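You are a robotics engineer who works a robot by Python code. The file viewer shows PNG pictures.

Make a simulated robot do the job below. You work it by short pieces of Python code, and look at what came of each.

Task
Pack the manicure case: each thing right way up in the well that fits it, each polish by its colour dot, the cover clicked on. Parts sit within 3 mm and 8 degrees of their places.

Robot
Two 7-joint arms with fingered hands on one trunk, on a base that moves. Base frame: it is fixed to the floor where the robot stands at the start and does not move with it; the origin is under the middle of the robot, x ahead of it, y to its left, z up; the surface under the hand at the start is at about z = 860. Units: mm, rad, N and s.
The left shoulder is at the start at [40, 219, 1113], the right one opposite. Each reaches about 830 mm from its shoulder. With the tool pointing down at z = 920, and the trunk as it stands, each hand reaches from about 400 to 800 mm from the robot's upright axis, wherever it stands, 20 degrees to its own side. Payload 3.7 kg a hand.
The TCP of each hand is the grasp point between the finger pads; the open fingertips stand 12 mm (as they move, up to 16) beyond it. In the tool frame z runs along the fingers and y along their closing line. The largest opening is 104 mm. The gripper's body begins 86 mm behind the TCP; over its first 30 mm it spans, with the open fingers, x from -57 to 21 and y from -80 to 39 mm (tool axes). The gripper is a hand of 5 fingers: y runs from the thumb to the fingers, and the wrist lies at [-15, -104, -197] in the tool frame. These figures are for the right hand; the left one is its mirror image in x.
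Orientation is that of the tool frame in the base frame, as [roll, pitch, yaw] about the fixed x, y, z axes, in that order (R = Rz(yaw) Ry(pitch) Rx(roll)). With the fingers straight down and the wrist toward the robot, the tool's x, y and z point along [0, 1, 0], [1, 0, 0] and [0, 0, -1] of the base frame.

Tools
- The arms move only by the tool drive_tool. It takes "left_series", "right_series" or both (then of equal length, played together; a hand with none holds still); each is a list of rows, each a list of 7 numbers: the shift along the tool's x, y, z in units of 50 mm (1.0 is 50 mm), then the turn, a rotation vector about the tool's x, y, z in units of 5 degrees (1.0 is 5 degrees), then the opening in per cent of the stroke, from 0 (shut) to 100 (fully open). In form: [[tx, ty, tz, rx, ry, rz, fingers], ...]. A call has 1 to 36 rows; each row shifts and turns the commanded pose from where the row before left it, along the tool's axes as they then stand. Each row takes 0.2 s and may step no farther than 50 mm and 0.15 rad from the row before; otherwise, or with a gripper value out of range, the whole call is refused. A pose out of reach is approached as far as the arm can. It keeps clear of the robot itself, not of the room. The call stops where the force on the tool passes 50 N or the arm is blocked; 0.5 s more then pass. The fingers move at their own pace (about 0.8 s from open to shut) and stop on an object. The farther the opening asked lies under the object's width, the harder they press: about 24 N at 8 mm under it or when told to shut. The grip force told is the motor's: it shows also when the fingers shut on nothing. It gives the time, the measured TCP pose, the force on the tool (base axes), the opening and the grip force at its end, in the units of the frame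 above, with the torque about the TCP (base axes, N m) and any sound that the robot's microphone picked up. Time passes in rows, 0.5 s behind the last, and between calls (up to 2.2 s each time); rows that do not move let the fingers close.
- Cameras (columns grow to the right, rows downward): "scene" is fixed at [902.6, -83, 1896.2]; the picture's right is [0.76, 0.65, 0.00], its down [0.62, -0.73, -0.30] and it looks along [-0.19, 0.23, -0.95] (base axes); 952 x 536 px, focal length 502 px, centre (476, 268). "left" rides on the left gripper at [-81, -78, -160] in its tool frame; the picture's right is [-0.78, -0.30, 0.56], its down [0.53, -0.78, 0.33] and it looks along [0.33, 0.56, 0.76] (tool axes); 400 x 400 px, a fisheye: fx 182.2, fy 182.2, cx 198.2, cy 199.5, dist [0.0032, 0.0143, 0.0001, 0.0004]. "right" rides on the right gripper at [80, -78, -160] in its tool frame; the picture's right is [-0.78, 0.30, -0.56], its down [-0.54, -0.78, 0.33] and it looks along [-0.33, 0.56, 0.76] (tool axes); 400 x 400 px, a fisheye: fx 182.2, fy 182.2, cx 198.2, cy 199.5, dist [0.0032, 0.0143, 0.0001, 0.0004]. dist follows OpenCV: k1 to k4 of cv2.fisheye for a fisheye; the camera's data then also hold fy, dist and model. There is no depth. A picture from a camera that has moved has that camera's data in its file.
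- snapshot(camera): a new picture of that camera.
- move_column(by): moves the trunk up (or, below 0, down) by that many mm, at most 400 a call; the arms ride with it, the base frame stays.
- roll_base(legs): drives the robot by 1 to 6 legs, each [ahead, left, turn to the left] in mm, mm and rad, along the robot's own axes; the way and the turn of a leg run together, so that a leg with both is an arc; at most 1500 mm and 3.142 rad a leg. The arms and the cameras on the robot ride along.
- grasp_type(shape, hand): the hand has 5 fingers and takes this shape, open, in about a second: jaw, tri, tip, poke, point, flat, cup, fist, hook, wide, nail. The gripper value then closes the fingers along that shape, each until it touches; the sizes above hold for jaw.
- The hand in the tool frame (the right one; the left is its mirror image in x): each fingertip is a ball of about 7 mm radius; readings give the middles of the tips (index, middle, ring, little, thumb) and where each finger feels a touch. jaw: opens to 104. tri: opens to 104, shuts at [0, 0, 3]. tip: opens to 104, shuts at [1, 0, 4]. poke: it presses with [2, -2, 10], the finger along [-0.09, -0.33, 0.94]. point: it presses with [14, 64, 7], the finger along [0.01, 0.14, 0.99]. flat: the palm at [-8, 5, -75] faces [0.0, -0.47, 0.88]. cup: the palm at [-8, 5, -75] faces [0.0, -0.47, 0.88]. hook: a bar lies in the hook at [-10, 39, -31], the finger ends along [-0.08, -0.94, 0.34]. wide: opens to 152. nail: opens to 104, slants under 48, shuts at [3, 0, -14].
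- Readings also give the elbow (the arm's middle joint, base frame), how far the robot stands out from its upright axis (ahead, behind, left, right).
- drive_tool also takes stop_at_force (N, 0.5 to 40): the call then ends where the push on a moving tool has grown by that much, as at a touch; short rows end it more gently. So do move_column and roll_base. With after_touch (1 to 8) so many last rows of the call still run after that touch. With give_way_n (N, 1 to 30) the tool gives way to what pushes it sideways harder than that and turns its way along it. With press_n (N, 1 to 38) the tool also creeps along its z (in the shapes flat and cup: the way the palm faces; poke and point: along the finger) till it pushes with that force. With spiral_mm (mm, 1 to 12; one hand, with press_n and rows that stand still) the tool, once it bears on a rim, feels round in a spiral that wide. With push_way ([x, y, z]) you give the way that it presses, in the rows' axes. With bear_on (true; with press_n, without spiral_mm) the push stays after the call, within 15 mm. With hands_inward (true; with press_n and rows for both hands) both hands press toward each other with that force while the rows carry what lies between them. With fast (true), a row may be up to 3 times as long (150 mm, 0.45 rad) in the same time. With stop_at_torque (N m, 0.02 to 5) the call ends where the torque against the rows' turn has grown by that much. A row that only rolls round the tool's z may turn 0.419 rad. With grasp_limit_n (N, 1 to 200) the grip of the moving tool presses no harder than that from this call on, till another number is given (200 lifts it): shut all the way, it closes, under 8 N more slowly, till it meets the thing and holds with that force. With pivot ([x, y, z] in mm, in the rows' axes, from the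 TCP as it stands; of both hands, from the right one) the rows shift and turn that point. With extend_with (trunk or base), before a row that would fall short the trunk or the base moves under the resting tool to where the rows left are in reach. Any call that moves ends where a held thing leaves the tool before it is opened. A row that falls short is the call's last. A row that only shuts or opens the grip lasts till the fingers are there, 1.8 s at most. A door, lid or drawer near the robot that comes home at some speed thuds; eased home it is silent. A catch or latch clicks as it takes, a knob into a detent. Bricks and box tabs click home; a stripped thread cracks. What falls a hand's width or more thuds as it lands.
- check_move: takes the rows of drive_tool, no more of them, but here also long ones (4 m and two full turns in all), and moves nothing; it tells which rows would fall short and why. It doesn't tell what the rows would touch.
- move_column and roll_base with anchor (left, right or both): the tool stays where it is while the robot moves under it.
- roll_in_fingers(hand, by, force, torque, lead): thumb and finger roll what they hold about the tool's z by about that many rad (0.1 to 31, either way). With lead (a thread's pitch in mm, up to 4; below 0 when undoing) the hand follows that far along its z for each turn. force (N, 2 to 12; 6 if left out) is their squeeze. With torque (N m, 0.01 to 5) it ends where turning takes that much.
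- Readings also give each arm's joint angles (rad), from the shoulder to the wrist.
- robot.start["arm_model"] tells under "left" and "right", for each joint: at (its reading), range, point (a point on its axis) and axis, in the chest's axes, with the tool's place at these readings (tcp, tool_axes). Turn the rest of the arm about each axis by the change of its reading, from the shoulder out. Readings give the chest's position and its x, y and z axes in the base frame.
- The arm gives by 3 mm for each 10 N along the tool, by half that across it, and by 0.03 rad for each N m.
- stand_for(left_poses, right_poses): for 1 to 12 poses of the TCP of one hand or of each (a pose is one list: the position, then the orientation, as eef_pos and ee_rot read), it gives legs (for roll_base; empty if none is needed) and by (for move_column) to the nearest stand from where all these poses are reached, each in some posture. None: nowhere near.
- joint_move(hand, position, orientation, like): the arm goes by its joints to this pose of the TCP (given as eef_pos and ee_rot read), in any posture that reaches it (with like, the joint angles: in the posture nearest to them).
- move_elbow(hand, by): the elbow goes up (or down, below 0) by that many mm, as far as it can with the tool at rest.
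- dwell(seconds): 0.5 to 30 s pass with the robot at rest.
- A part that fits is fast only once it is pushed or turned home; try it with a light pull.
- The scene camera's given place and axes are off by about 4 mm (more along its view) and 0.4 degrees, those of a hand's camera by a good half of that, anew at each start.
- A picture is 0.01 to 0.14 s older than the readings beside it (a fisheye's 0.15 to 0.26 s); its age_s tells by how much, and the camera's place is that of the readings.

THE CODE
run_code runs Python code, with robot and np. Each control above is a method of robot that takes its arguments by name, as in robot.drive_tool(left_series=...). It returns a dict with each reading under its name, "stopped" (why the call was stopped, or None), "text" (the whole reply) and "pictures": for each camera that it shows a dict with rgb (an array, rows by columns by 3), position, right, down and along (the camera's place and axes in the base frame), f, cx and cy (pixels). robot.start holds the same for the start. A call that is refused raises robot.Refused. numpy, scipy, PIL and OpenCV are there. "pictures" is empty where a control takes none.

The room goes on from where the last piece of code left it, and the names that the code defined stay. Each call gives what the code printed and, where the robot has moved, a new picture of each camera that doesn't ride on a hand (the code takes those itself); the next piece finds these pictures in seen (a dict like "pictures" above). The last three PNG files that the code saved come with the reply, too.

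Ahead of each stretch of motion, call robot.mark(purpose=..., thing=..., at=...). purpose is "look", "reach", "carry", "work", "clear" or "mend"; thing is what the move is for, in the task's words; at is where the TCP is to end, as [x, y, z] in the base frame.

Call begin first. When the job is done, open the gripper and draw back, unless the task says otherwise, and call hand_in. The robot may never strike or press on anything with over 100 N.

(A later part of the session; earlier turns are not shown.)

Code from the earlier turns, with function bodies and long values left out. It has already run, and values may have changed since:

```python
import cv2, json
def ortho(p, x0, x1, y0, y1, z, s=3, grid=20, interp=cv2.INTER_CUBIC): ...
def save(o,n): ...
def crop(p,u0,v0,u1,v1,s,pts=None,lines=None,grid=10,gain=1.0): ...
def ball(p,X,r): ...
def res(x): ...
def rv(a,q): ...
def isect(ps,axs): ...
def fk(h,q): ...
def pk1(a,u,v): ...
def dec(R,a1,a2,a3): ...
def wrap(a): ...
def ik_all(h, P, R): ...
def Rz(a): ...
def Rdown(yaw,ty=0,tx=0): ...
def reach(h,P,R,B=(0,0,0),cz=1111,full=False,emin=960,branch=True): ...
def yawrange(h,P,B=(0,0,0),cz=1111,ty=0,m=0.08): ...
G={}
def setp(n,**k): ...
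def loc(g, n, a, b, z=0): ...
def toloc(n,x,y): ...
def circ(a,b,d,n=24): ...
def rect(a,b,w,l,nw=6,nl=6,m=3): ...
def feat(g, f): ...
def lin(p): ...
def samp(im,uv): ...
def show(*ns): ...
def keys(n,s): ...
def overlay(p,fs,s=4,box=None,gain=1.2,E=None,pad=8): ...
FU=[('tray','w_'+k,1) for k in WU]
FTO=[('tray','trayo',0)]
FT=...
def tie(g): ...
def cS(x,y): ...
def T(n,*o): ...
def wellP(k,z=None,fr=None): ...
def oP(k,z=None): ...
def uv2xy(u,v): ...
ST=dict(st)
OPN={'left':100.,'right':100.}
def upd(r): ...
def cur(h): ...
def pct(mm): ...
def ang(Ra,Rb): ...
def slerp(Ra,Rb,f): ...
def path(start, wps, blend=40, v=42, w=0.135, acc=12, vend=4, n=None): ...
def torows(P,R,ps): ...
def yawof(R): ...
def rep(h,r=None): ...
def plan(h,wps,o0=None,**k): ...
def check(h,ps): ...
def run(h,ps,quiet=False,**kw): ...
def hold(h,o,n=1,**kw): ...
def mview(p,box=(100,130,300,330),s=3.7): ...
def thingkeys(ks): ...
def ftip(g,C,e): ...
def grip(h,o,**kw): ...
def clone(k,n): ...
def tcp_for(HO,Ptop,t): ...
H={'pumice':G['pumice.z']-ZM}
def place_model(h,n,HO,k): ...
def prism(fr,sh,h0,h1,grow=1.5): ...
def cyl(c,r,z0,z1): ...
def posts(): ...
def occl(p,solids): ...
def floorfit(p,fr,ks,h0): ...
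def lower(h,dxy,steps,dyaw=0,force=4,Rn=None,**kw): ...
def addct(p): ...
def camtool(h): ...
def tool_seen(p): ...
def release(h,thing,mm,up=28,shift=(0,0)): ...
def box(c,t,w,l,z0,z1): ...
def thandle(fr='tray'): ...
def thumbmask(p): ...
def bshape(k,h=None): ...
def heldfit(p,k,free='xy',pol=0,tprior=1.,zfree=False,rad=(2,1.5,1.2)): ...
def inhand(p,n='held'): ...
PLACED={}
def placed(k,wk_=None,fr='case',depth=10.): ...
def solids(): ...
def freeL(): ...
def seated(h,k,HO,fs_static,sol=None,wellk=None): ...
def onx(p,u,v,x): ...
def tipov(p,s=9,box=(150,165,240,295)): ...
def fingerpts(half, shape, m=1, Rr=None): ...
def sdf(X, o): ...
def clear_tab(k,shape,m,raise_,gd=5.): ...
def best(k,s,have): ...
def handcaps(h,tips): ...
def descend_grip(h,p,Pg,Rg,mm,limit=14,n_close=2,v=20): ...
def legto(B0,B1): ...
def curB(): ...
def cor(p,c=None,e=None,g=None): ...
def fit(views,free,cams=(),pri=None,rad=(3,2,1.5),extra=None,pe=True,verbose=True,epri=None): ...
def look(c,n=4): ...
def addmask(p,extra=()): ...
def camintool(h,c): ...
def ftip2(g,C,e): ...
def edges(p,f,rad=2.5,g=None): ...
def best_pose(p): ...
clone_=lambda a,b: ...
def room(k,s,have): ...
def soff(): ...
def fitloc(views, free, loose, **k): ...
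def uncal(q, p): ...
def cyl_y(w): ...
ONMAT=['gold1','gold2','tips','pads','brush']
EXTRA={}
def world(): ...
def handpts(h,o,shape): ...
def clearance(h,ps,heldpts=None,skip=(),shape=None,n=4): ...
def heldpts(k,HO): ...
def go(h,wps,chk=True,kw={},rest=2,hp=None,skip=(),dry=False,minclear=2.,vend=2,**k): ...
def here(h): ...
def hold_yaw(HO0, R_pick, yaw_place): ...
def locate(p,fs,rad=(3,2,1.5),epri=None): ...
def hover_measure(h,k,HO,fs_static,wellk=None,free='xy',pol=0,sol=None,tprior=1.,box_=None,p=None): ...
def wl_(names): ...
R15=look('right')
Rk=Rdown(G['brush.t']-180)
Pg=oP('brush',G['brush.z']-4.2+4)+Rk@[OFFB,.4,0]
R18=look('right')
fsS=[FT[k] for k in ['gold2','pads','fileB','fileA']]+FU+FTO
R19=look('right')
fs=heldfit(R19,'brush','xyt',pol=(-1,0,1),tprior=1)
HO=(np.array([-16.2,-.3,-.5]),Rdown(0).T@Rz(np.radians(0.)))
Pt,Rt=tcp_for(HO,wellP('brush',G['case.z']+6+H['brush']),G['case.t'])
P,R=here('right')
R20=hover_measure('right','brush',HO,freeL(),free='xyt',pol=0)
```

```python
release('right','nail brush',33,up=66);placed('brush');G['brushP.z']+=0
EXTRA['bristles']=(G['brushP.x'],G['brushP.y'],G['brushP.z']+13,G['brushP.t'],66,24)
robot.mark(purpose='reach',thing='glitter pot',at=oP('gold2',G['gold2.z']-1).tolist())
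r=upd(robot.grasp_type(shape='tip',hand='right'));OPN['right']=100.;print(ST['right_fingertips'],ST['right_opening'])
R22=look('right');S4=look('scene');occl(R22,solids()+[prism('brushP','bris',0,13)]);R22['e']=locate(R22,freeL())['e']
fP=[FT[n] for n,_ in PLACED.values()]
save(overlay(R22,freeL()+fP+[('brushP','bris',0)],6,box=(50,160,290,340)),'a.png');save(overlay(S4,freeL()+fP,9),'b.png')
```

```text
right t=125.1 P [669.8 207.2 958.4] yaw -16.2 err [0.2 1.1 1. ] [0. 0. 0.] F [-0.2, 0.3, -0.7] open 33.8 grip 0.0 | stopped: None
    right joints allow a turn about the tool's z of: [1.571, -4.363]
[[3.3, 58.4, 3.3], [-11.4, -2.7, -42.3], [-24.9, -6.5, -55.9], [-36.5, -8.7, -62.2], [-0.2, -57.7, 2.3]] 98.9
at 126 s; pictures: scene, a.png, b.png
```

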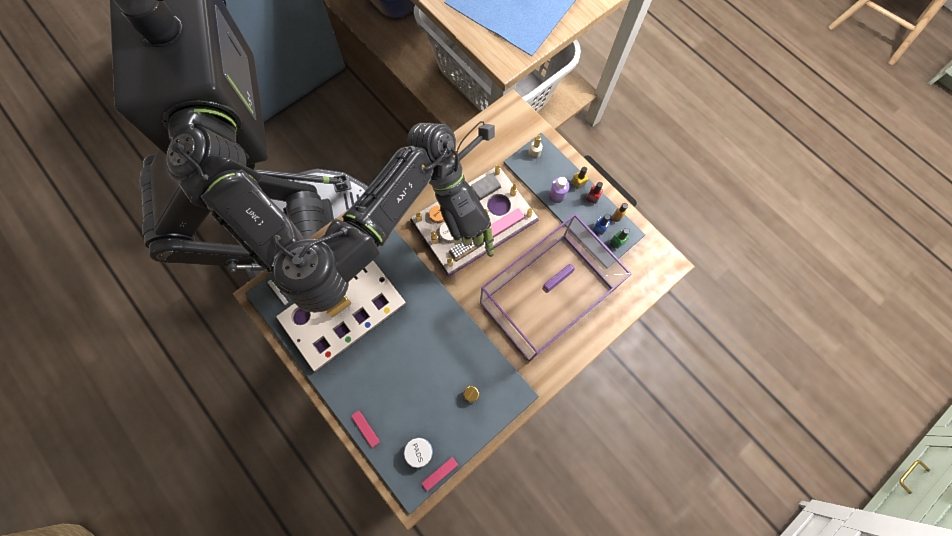

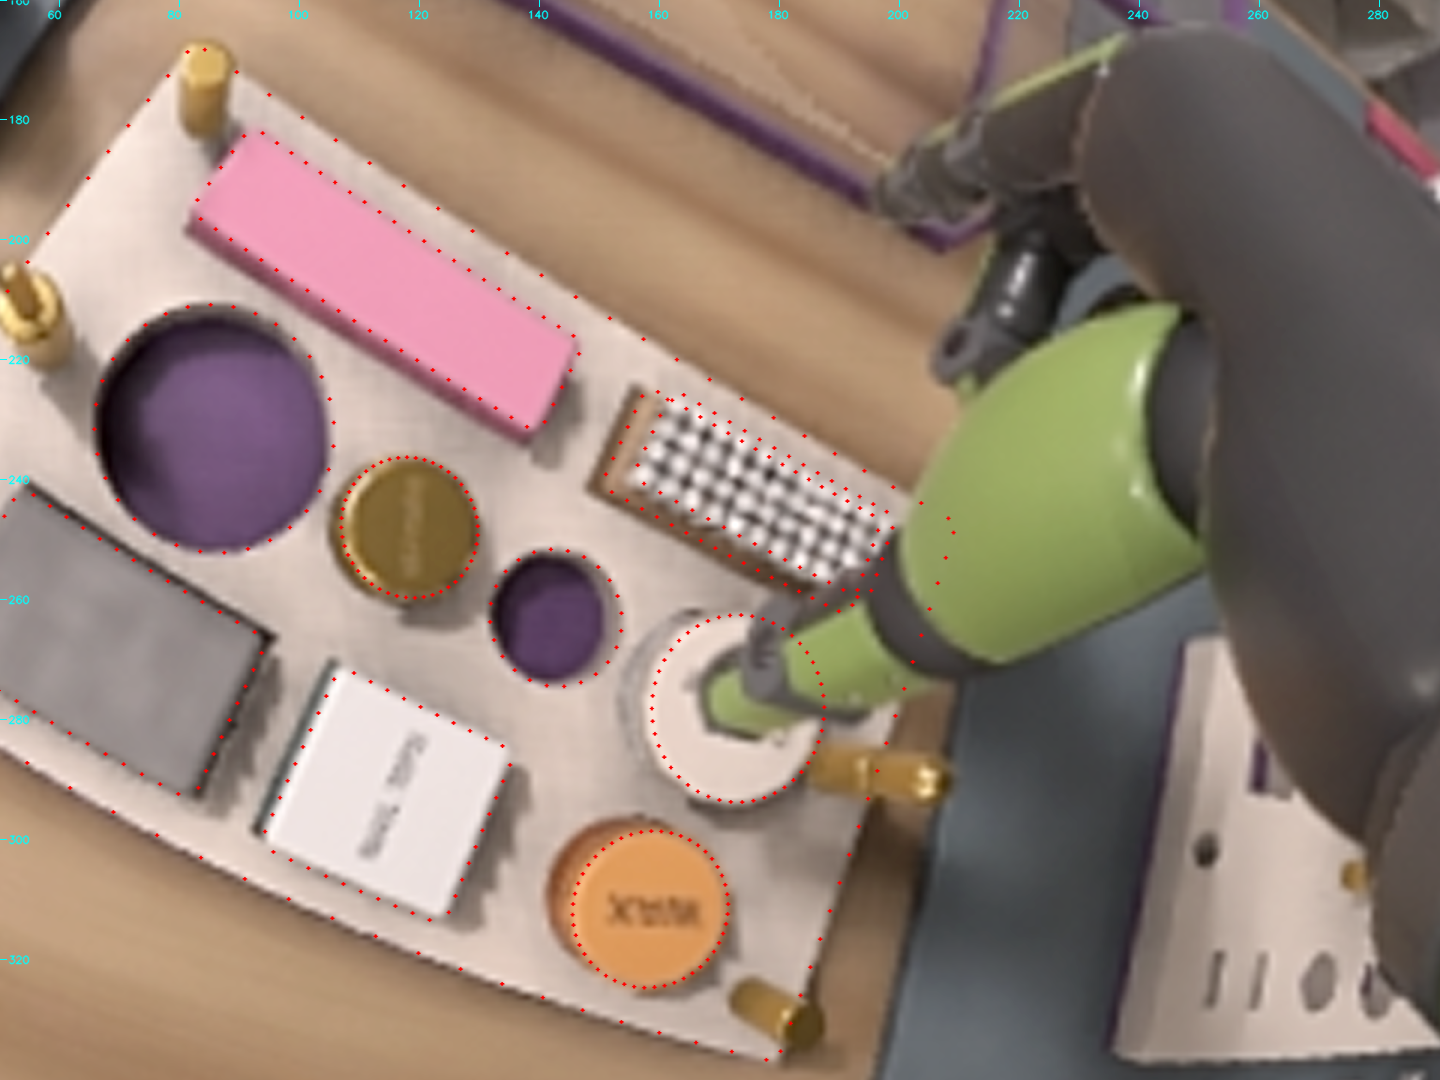

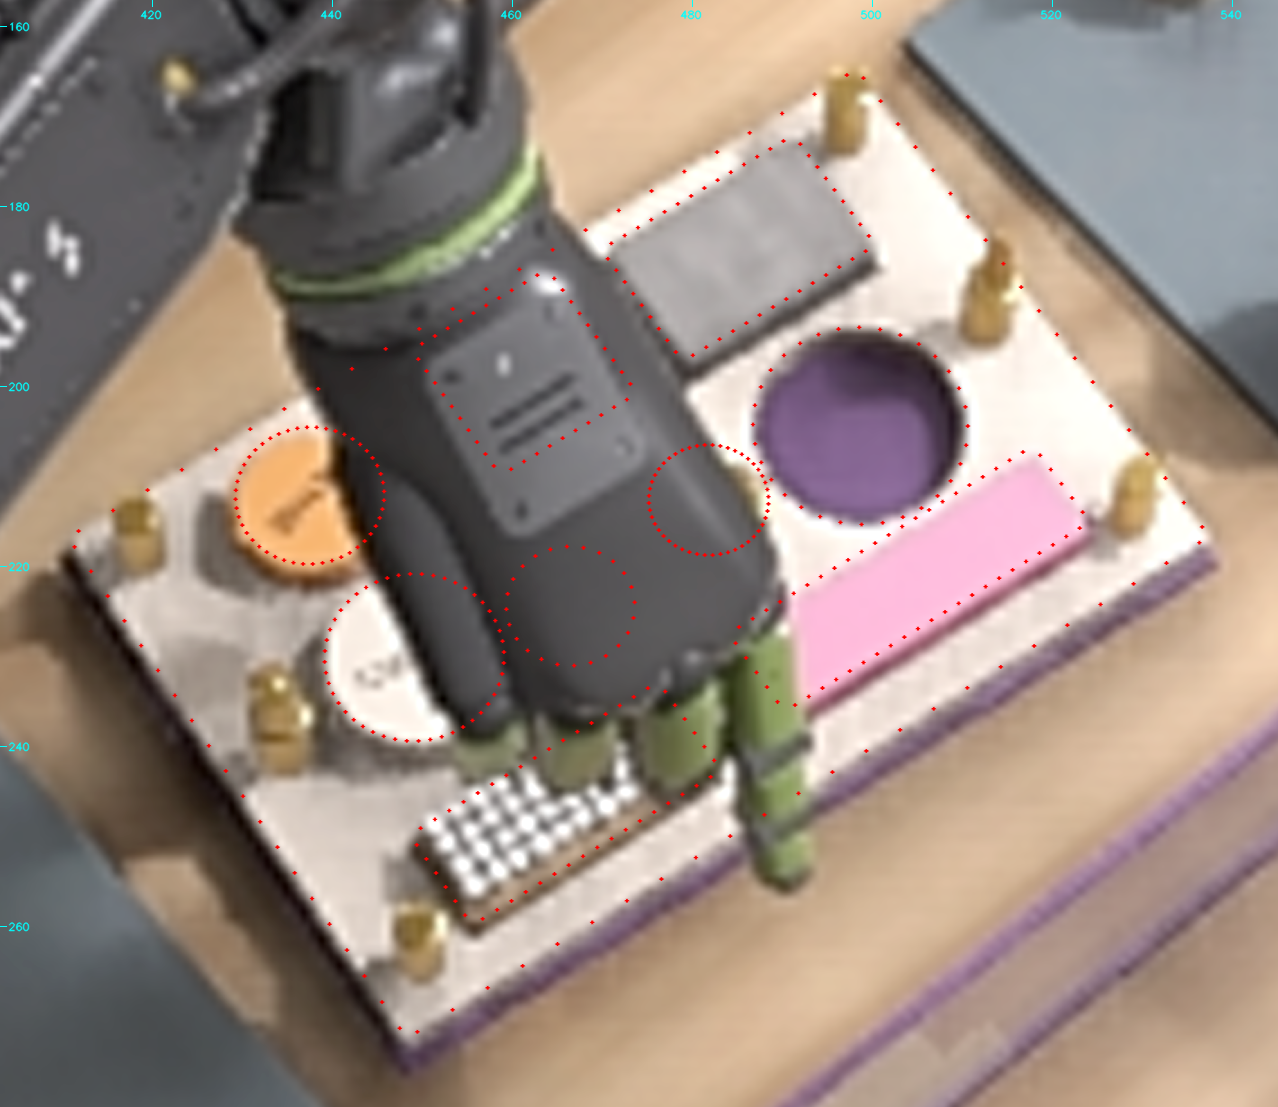

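```python
print('middle joints',onx(R22,208.5,219,-11),onx(R22,221,205,-11))
def place_room(k,yaws,half,zt,shape='tip',wellk=None,fr='case'):
    O={a:b for a,b in world().items() if a not in('table','case',k)};W=wellP(wellk or k);out=[]
    for y in yaws:
        P_,R_=handpts('right',(half-7)*2/1.04,shape);X=np.r_[W[:2],zt]+P_@Rdown(G['case.t']+y).T
        d={a:(sdf(X,b)-R_).min() for a,b in O.items()};a=min(d,key=d.get);out.append((y,round(float(d[a]),1),a))
    return out
print(place_room('gold2',range(15,50,5),14.3+7+2.5,880.3+14-5+4+1.5))
print(place_room('pads',range(40,75,5),25.5+7+2.5,880.3+17-5.5+4+1))
Rk=Rdown(12)
P,R=here('right')
go('right',[((690,30,960),Rdown(0),pct(43)),(oP('gold2',955)-[10,0,0],Rk),(oP('gold2',920),Rk)],blend=[100,28])
print(ST['right_fingertips'])
R23=look('right');fsS=[FT[k] for k in ['gold2','pads','fileB','fileA']]+FU+FTO;occl(R23,[thandle()]);R23['e']=locate(R23,fsS)['e'];print(R23['e'].round(1),tool_seen(R23)[0])
save(overlay(R23,fsS,3.2,box=(0,0,400,400)),'a.png');save(tipov(R23,box=(155,165,250,295)),'b.png')
```

```text
middle joints [-11.   18.1  -7.4] [-11.   31.4 -24.2]
[(15, -0.7, 'bristles'), (20, 2.0, 'bristles'), (25, 4.0, 'brushP'), (30, 4.0, 'bufferP'), (35, 3.6, 'bufferP'), (40, 1.4, 'creamP'), (45, -1.0, 'creamP')]
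[(40, -2.5, 'bufferP'), (45, -0.6, 'bufferP'), (50, 2.1, 'bufferP'), (55, 5.2, 'bufferP'), (60, 2.6, 'gold1P'), (65, -0.4, 'gold1P'), (70, -3.1, 'gold1P')]
rows 15 clearance [('gold2', (20.9, 12)), ('cover', (22.1, 3)), ('post7', (28.3, 2)), ('table', (41.7, 14)), ('post4', (46.9, 2)), ('post1', (48.4, 3))]
right t=129.8 P [869.5 -34.5 923.1] yaw 12.0 err [-0.4  0.8  3.2] [-0.29 -0.03  0.04] F [-0.4, 0.5, 0.2] open 41.8 grip 0.0 | stopped: None
    left_mean force: [0.08, -0.07, -0.17]
    right_mean force: [0.09, -0.19, -0.02]
    right joints allow a turn about the tool's z of: [1.92, -1.222]
[[-0.5, 28.2, 4.2], [-9.7, -4.4, -47.6], [-24.8, -7.3, -55.0], [-35.7, -8.0, -61.9], [-0.2, -29.7, 3.2]]
[ 1.7 -0.   2.7  0.1  0.4  1.1] [868.40566005 -35.32720317 921.86416336]
at 130 s; pictures: scene, a.png, b.png
```

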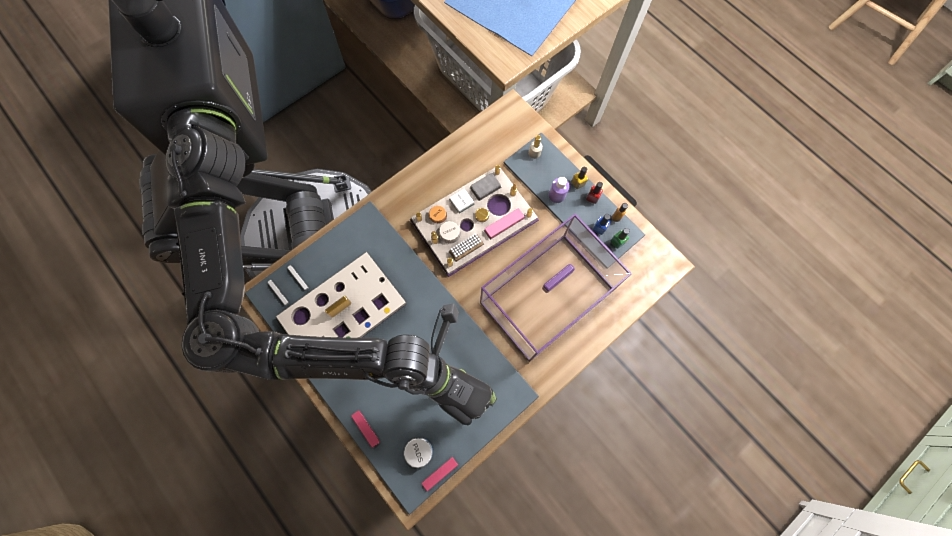

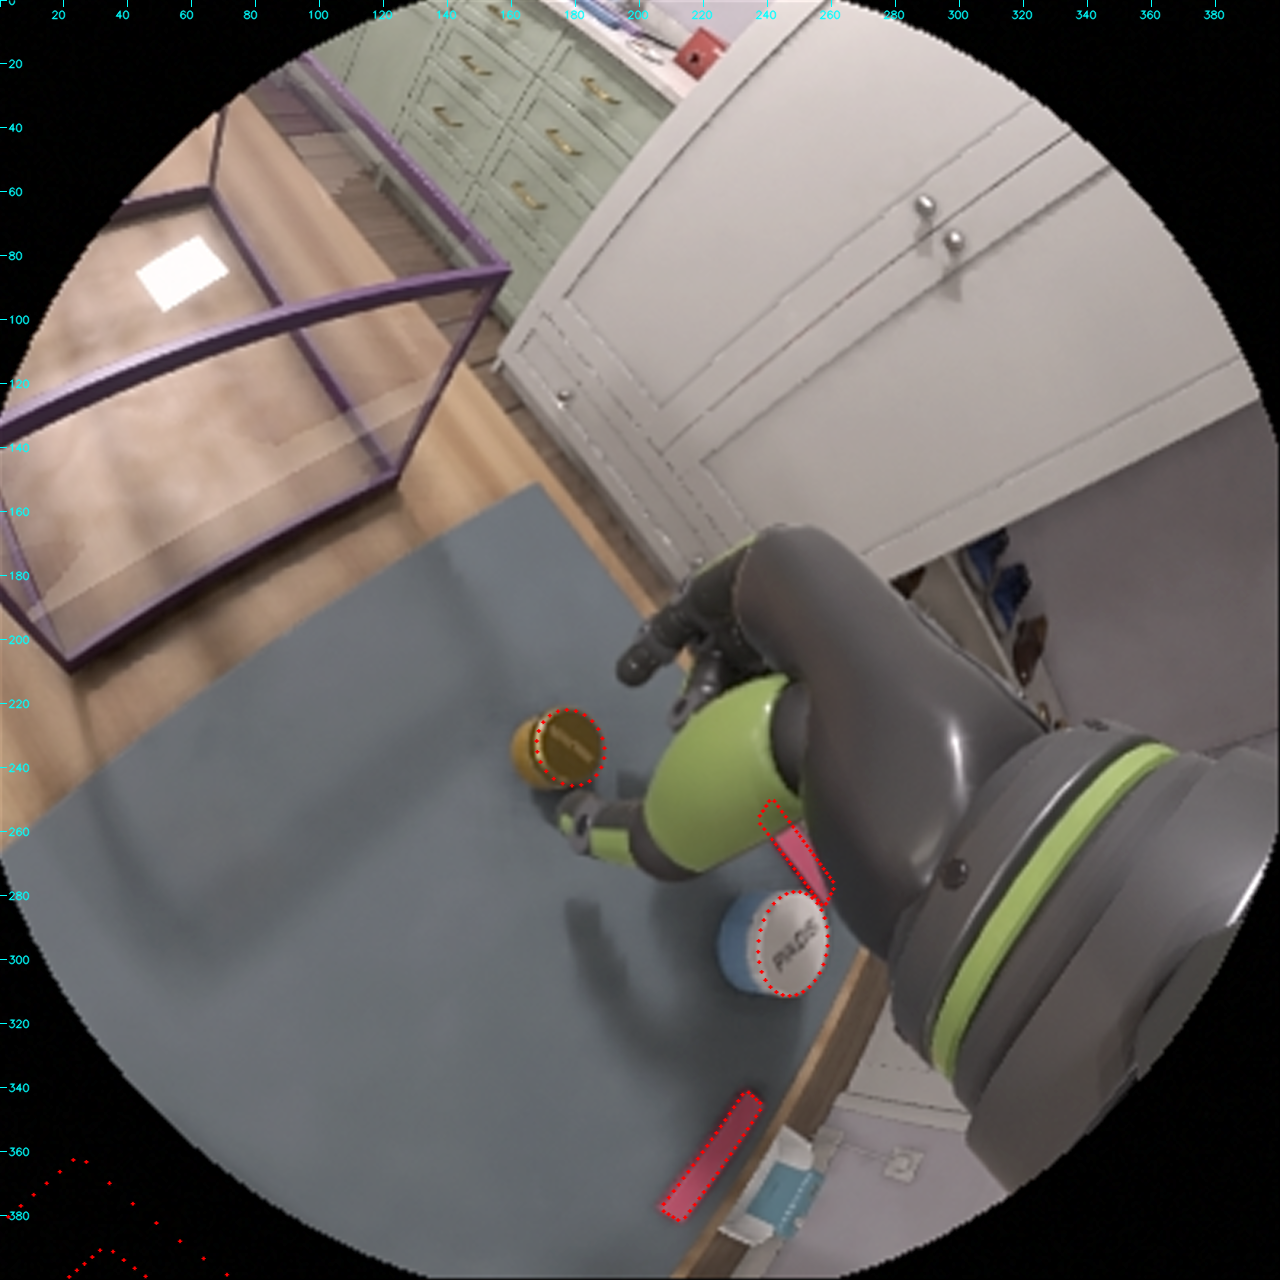

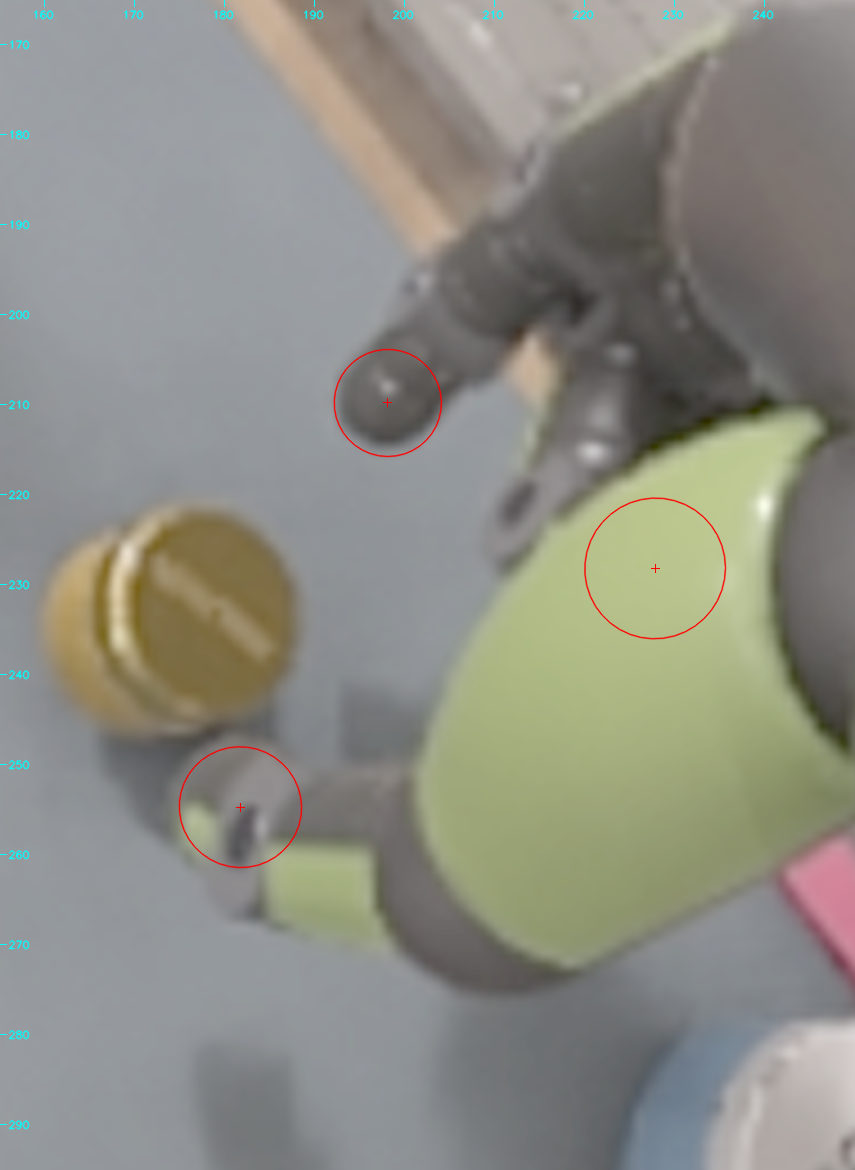

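```python
print(onx(R23,212.5,221,-3))
Pg=oP('gold2',G['gold2.z']-5.3+4)-Rk@[-.2,-.4,0]
descend_grip('right',R23,Pg,Rk,28.7-12,limit=12);ONMAT.remove('gold2')
fsS=[FT[k] for k in ['pads','fileB','fileA']]+FU+FTO
R24=look('right');occl(R24,[thandle()]);R24['e']=locate(R24,fsS)['e'];print(R24['e'].round(1),tool_seen(R24)[0],Pg)
clone('gold2','held');print(inhand(R24)[0]);fs=heldfit(R24,'gold2',pol=(0,0,1));show('gold2')
print(inhand(R24)[0],inhand(R24,'heldB')[0])
save(np.hstack([overlay(R24,fs,12,gain=1.4,box=(164,205,214,255)),crop(cor(R15),164,205,214,255,12,gain=1.4,grid=20)]),'a.png')
```

```text
[ -3.    4.4 -29.9]
right t=132.3 P [869.5 -34.2 889.1] yaw 12.0 err [-1.  -0.5 -1.9] [-0.13 -0.23 -0.13] F [-0.7, 0.3, -0.3] open 26.6 grip 11.9 | stopped: None
    left_mean force: [0.15, -0.11, -0.02]
    right_mean force: [0.0, 0.0, -0.05]
    right_touch: [[0.9, 15.0, 4.6], -, -, -, [0.4, -14.6, 3.3]]
    right joints allow a turn about the tool's z of: [1.92, -1.222]
   tips [[0.3, 18.7, 4.1], [-9.0, -2.7, -54.0], [-24.7, -7.0, -63.0], [-35.9, -7.2, -67.4], [-0.3, -19.7, 3.0]]
[ 1.1 -0.7  2.2 -1.   0.1  0. ] [868.43782998 -33.3627992  887.55445309] [869.32373796 -34.30719985 890.41320855]
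[-1.32333959  0.27413087 -4.15362747]
  edge points [25, 14]
held x=868.1(0.2) y=-35.4(0.3) z=891.7(0.0) t=0.0(0.7)
heldB x=867.8(0.4) y=-35.5(0.3) z=891.7(0.0) t=0.0(0.7)
gold2 x=869.0(0.3) y=-34.6(0.4) z=891.7(0.7) t=0.0(0.0)
[-1.93281205 -0.75052633 -4.15179824] [-1.98252617 -1.06557537 -4.15175895]
at 132 s; pictures: scene, a.png
```

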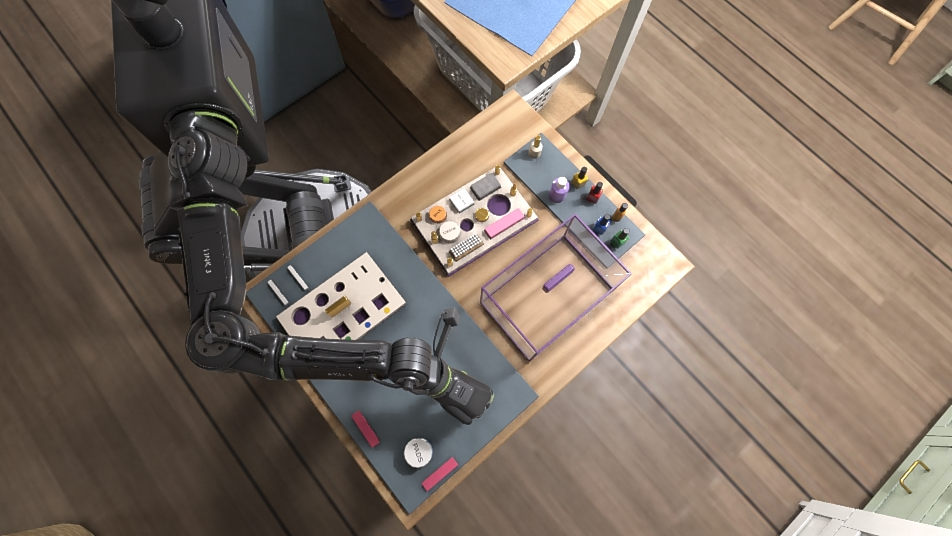

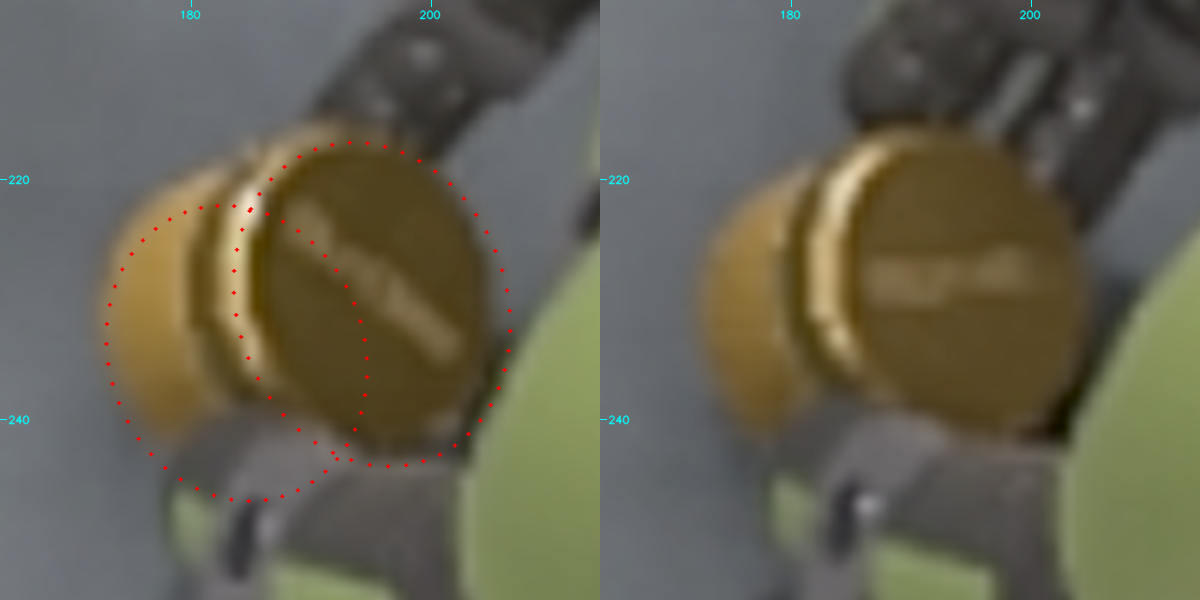

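```python
HO=hold_yaw([-.1,-.1,-3.3],None,G['case.t']+29)
Pt,Rt=tcp_for(HO,wellP('gold2',G['case.z']+7+H['gold2']),G['case.t'])
robot.mark(purpose='carry',thing='glitter pot',at=(Pt-[0,0,15]).tolist())
P,R=here('right')
go('right',[(np.r_[P[:2],955],R),((680,20,964),Rk),(np.r_[Pt[:2],964],Rt),(Pt,Rt)],blend=[45,90,28],hp=heldpts('gold2',HO))
print(ST['right_fingertips'])
def solids(): return posts()+[prism(n,'s_'+k,13 if k=='brush' else 0,-H[k]) for k,(n,_) in PLACED.items()]
def locfs(): return freeL()
R25=hover_measure('right','gold2',HO,freeL(),pol=(0,0,1))
clone('held','heldB');P,R=tool_seen(R25);X=P+R@HO[0];setp('held',x=X[0],y=X[1]);setp('heldB',x=X[0],y=X[1])
save(np.hstack([overlay(R25,[('held','s_gold2',0),('heldB','b_gold2',0)]+wl_(['gold2']),12,gain=1.4,box=(162,205,212,255)),crop(cor(R24),162,205,212,255,12,gain=1.4,grid=20)]),'b.png')
```

```text
rows 17 clearance [('held-creamP', (6.1, 13)), ('held-case', (7.0, 14)), ('creamP', (9.4, 14)), ('held-gold1P', (10.7, 16)), ('bristles', (12.1, 16)), ('table', (13.6, 0))]
right t=136.4 P [631.1 232.6 908.4] yaw 12.3 err [-0.1  0.3  0.5] [-0.08  0.37 -0.36] F [0.3, 0.8, -0.1] open 26.5 grip 11.8 | stopped: None
    left_mean force: [-0.07, 0.04, 0.07]
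    right_mean force: [-0.02, -0.02, -0.23]
    right_touch: [[0.5, 14.9, 3.8], -, -, -, [-1.0, -14.1, 1.6]]
    right joints allow a turn about the tool's z of: [1.92, -4.189]
[[0.2, 18.9, 3.2], [-9.7, -2.3, -59.2], [-24.2, -4.0, -65.4], [-37.0, -4.5, -70.4], [-0.2, -18.7, 1.7]]
  edge points [14, 18]
held x=626.1(0.4) y=234.3(0.4) z=911.6(0.0) t=-16.6(0.7)
heldB x=626.3(0.2) y=235.2(0.2) z=911.6(0.0) t=-16.6(0.7)
view err [-1.2  0.7 -0.   0.6  0.9  0.8] tool [629.7 232.8 908.3] read [630.2 233.3 908.5]
well [630.2 232.9 880.3] | to go: by grip model [0.52 0.28] by top [ 4.12 -1.33] by bottom [ 3.83 -2.27] | bottom above rim 7.3 yaw model -16.6 seen -16.6
at 136 s; pictures: scene, a.png, b.png
```

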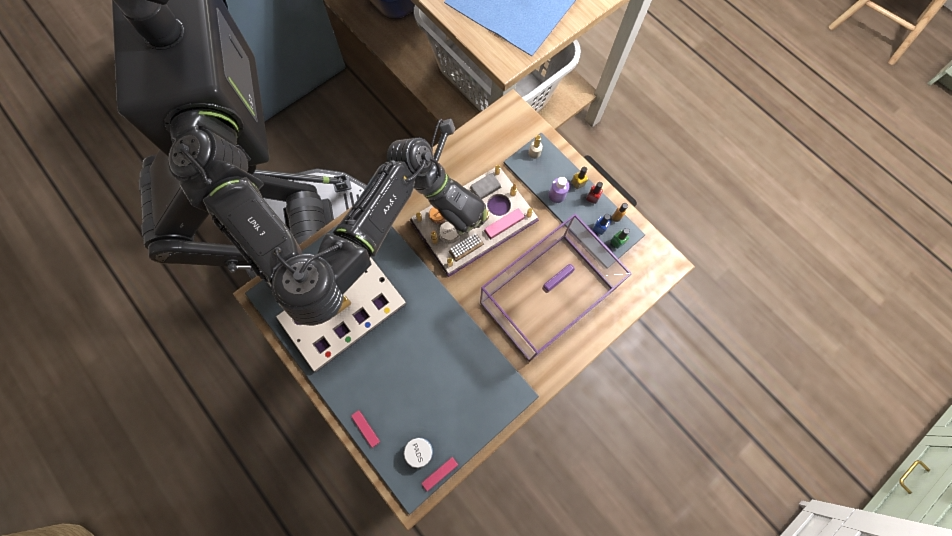

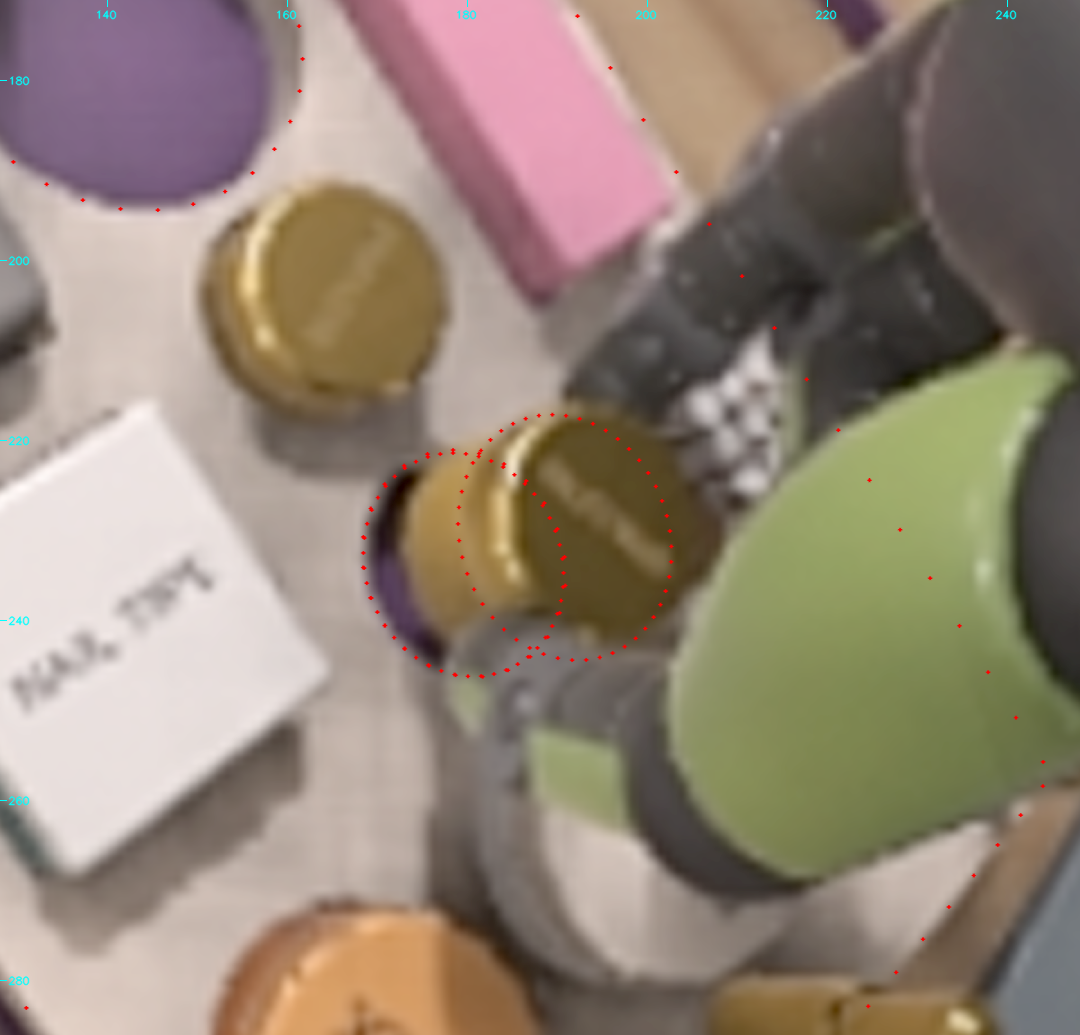

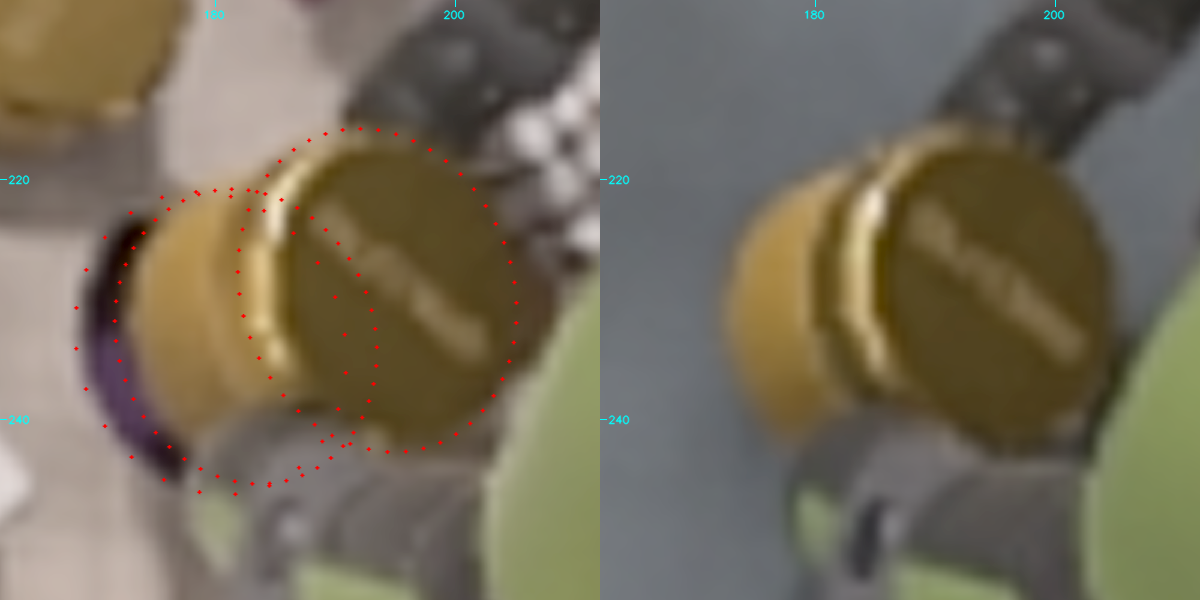

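```python
r=lower('right',(.4,.8),[1.5,2,2.5,3,3,2.3,1.5],force=3)
R26=seated('right','gold2',HO,[f for f in freeL() if f[1]!='w_gold2'])
```

```text
right t=138.4 P [630.9 232.6 898.5] yaw 12.3 err [-0.6 -0.8  5.9] [-0.11 -0.02  0.  ] F [-0.9, 0.3, 1.8] open 25.1 grip 11.9 | stopped: stopped in row 7 (right hand): the force on the tool changed by as much as was asked; the commanded pose now lies on the row's line, as far along as the tool got
    right_touch: [[-0.2, 15.3, 3.3], -, -, -, [-0.2, -13.9, 2.6]]
    right joints allow a turn about the tool's z of: [1.92, -4.189]
    stopped in row 7 (right hand): the force on the tool changed by as much as was asked; the commanded pose now lies on the row's line, as far along as the tool got
bottom below rim 2.5 off [ 0.4 -0.6]
at 138 s; pictures: scene, a.png
```

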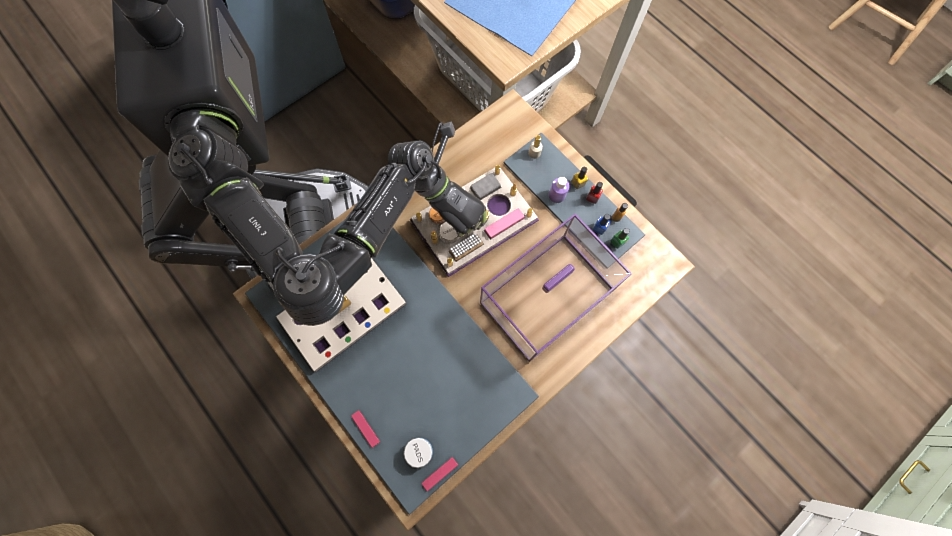

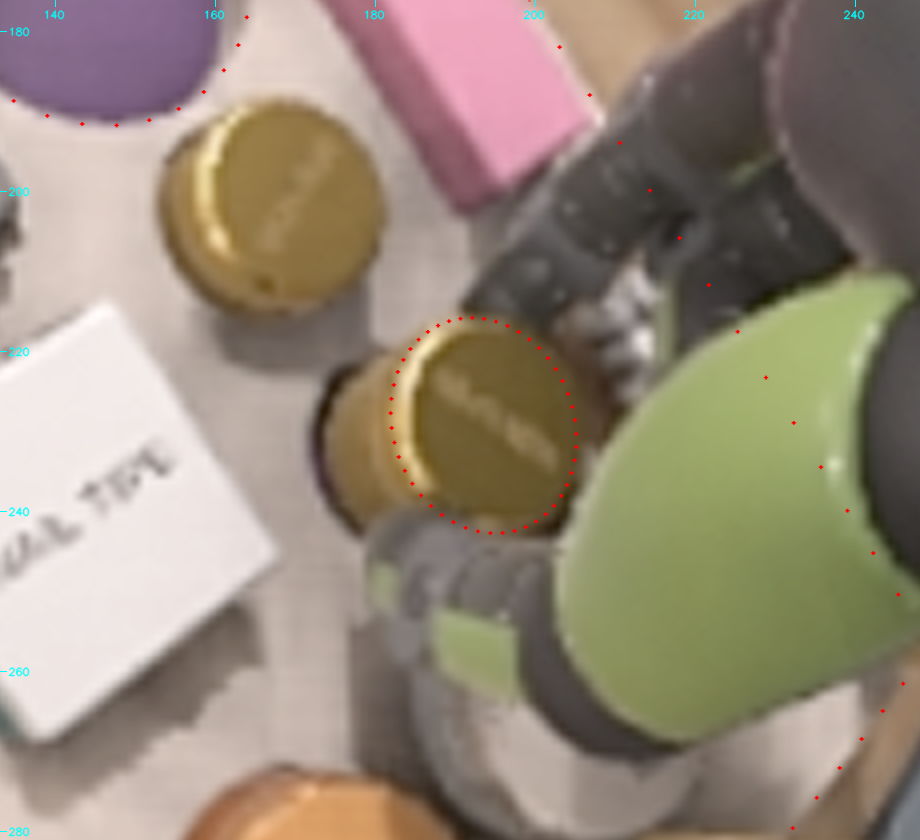

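```python
R26b=look('right',12);R26b['e']=R26['e']
q=cor(R26b);W=wellP('gold2');P,R=tool_seen(R26b)
def ring(c,d,n=60): t=np.linspace(0,2*np.pi,n)[:,None];return c+d/2*np.c_[np.cos(t),np.sin(t),0*t]
o=crop(q,165,210,210,250,24,lines=[ring(W,31)],gain=1.6,grid=5);save(o,'a.png')
o=ortho(q,W[0]-24,W[0]+24,W[1]-24,W[1]+24,W[2],20,10);o=np.clip(255*(o/255.)**.65,0,255).astype(np.uint8)
cv2.circle(o,(480,480),310,(255,0,0),1);save(o,'b.png');print(P,W,R26['e'])
```

```text
[630.6471514 232.4564375 898.5032401] [630.16890847 232.93788422 880.25975376] [-0.31243201  0.63880159  0.34219631  0.85241667 -0.24287614  0.52024388]
at 138 s; pictures: a.png, b.png
```

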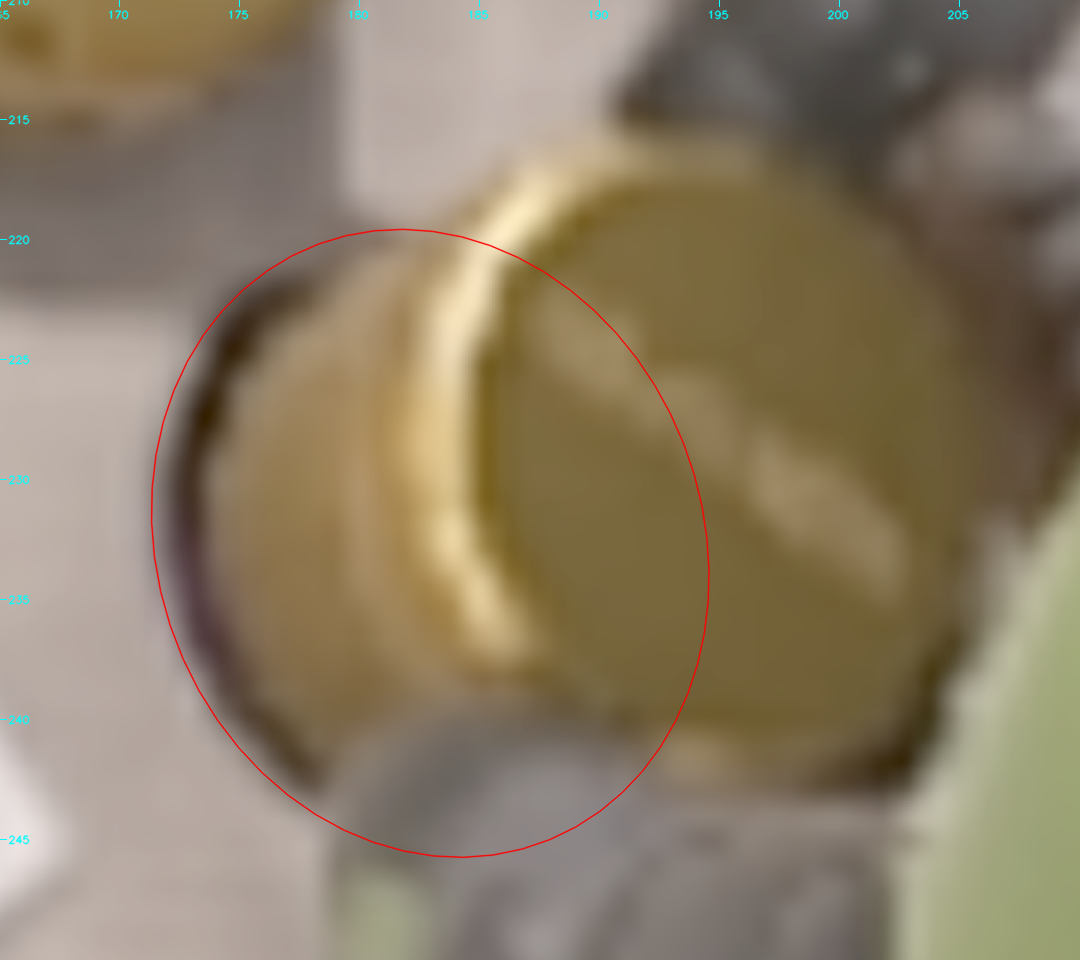

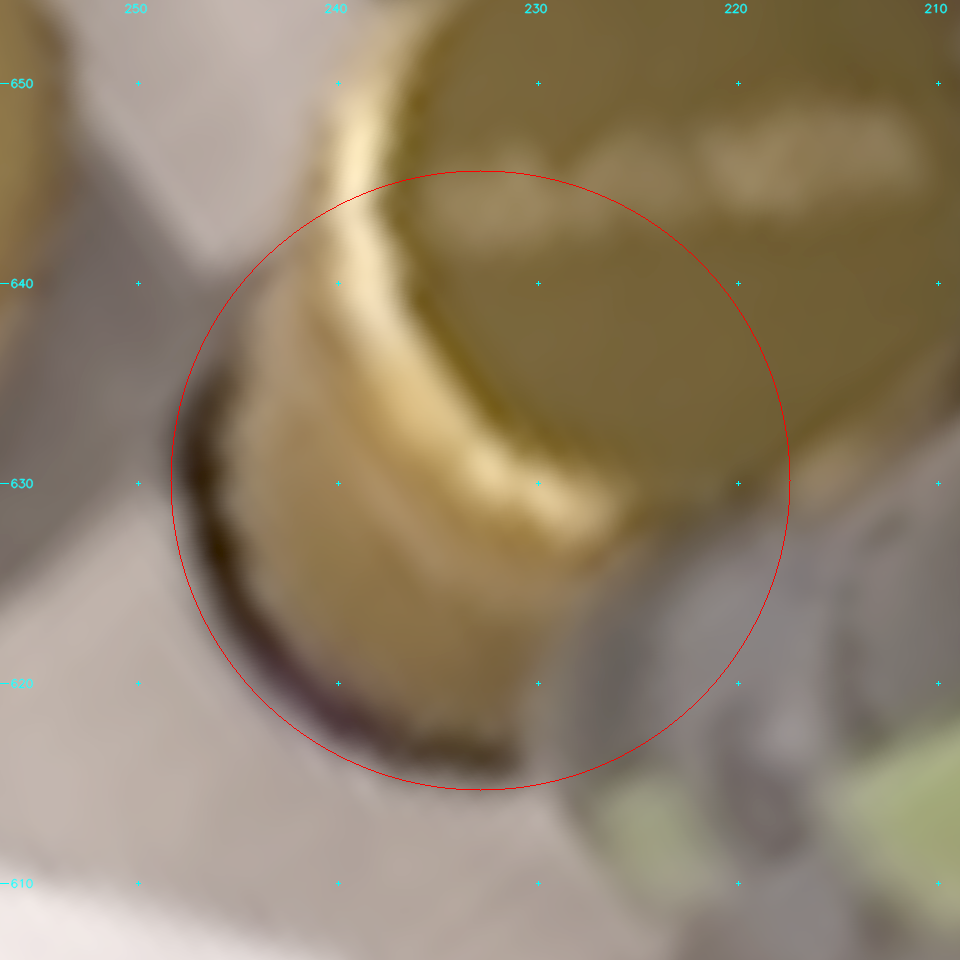

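```python
r=lower('right',(-1.1,1.2),[-1.2,0,1.5,2,2,1.5],force=3)
R26=seated('right','gold2',HO,[f for f in freeL() if f[1]!='w_gold2'])
```

```text
right t=139.9 P [631.1 233.2 892.1] yaw 12.3 err [ 1.3 -0.6 -0.6] [0. 0. 0.] F [0.5, -0.4, 0.8] open 24.9 grip 11.6 | stopped: None
    right_touch: [[0.2, 14.9, 4.1], -, -, -, [0.7, -15.5, 3.7]]
    right joints allow a turn about the tool's z of: [1.92, -4.189]
bottom below rim 8.0 off [0.6 0.1]
at 140 s; pictures: scene, a.png
```

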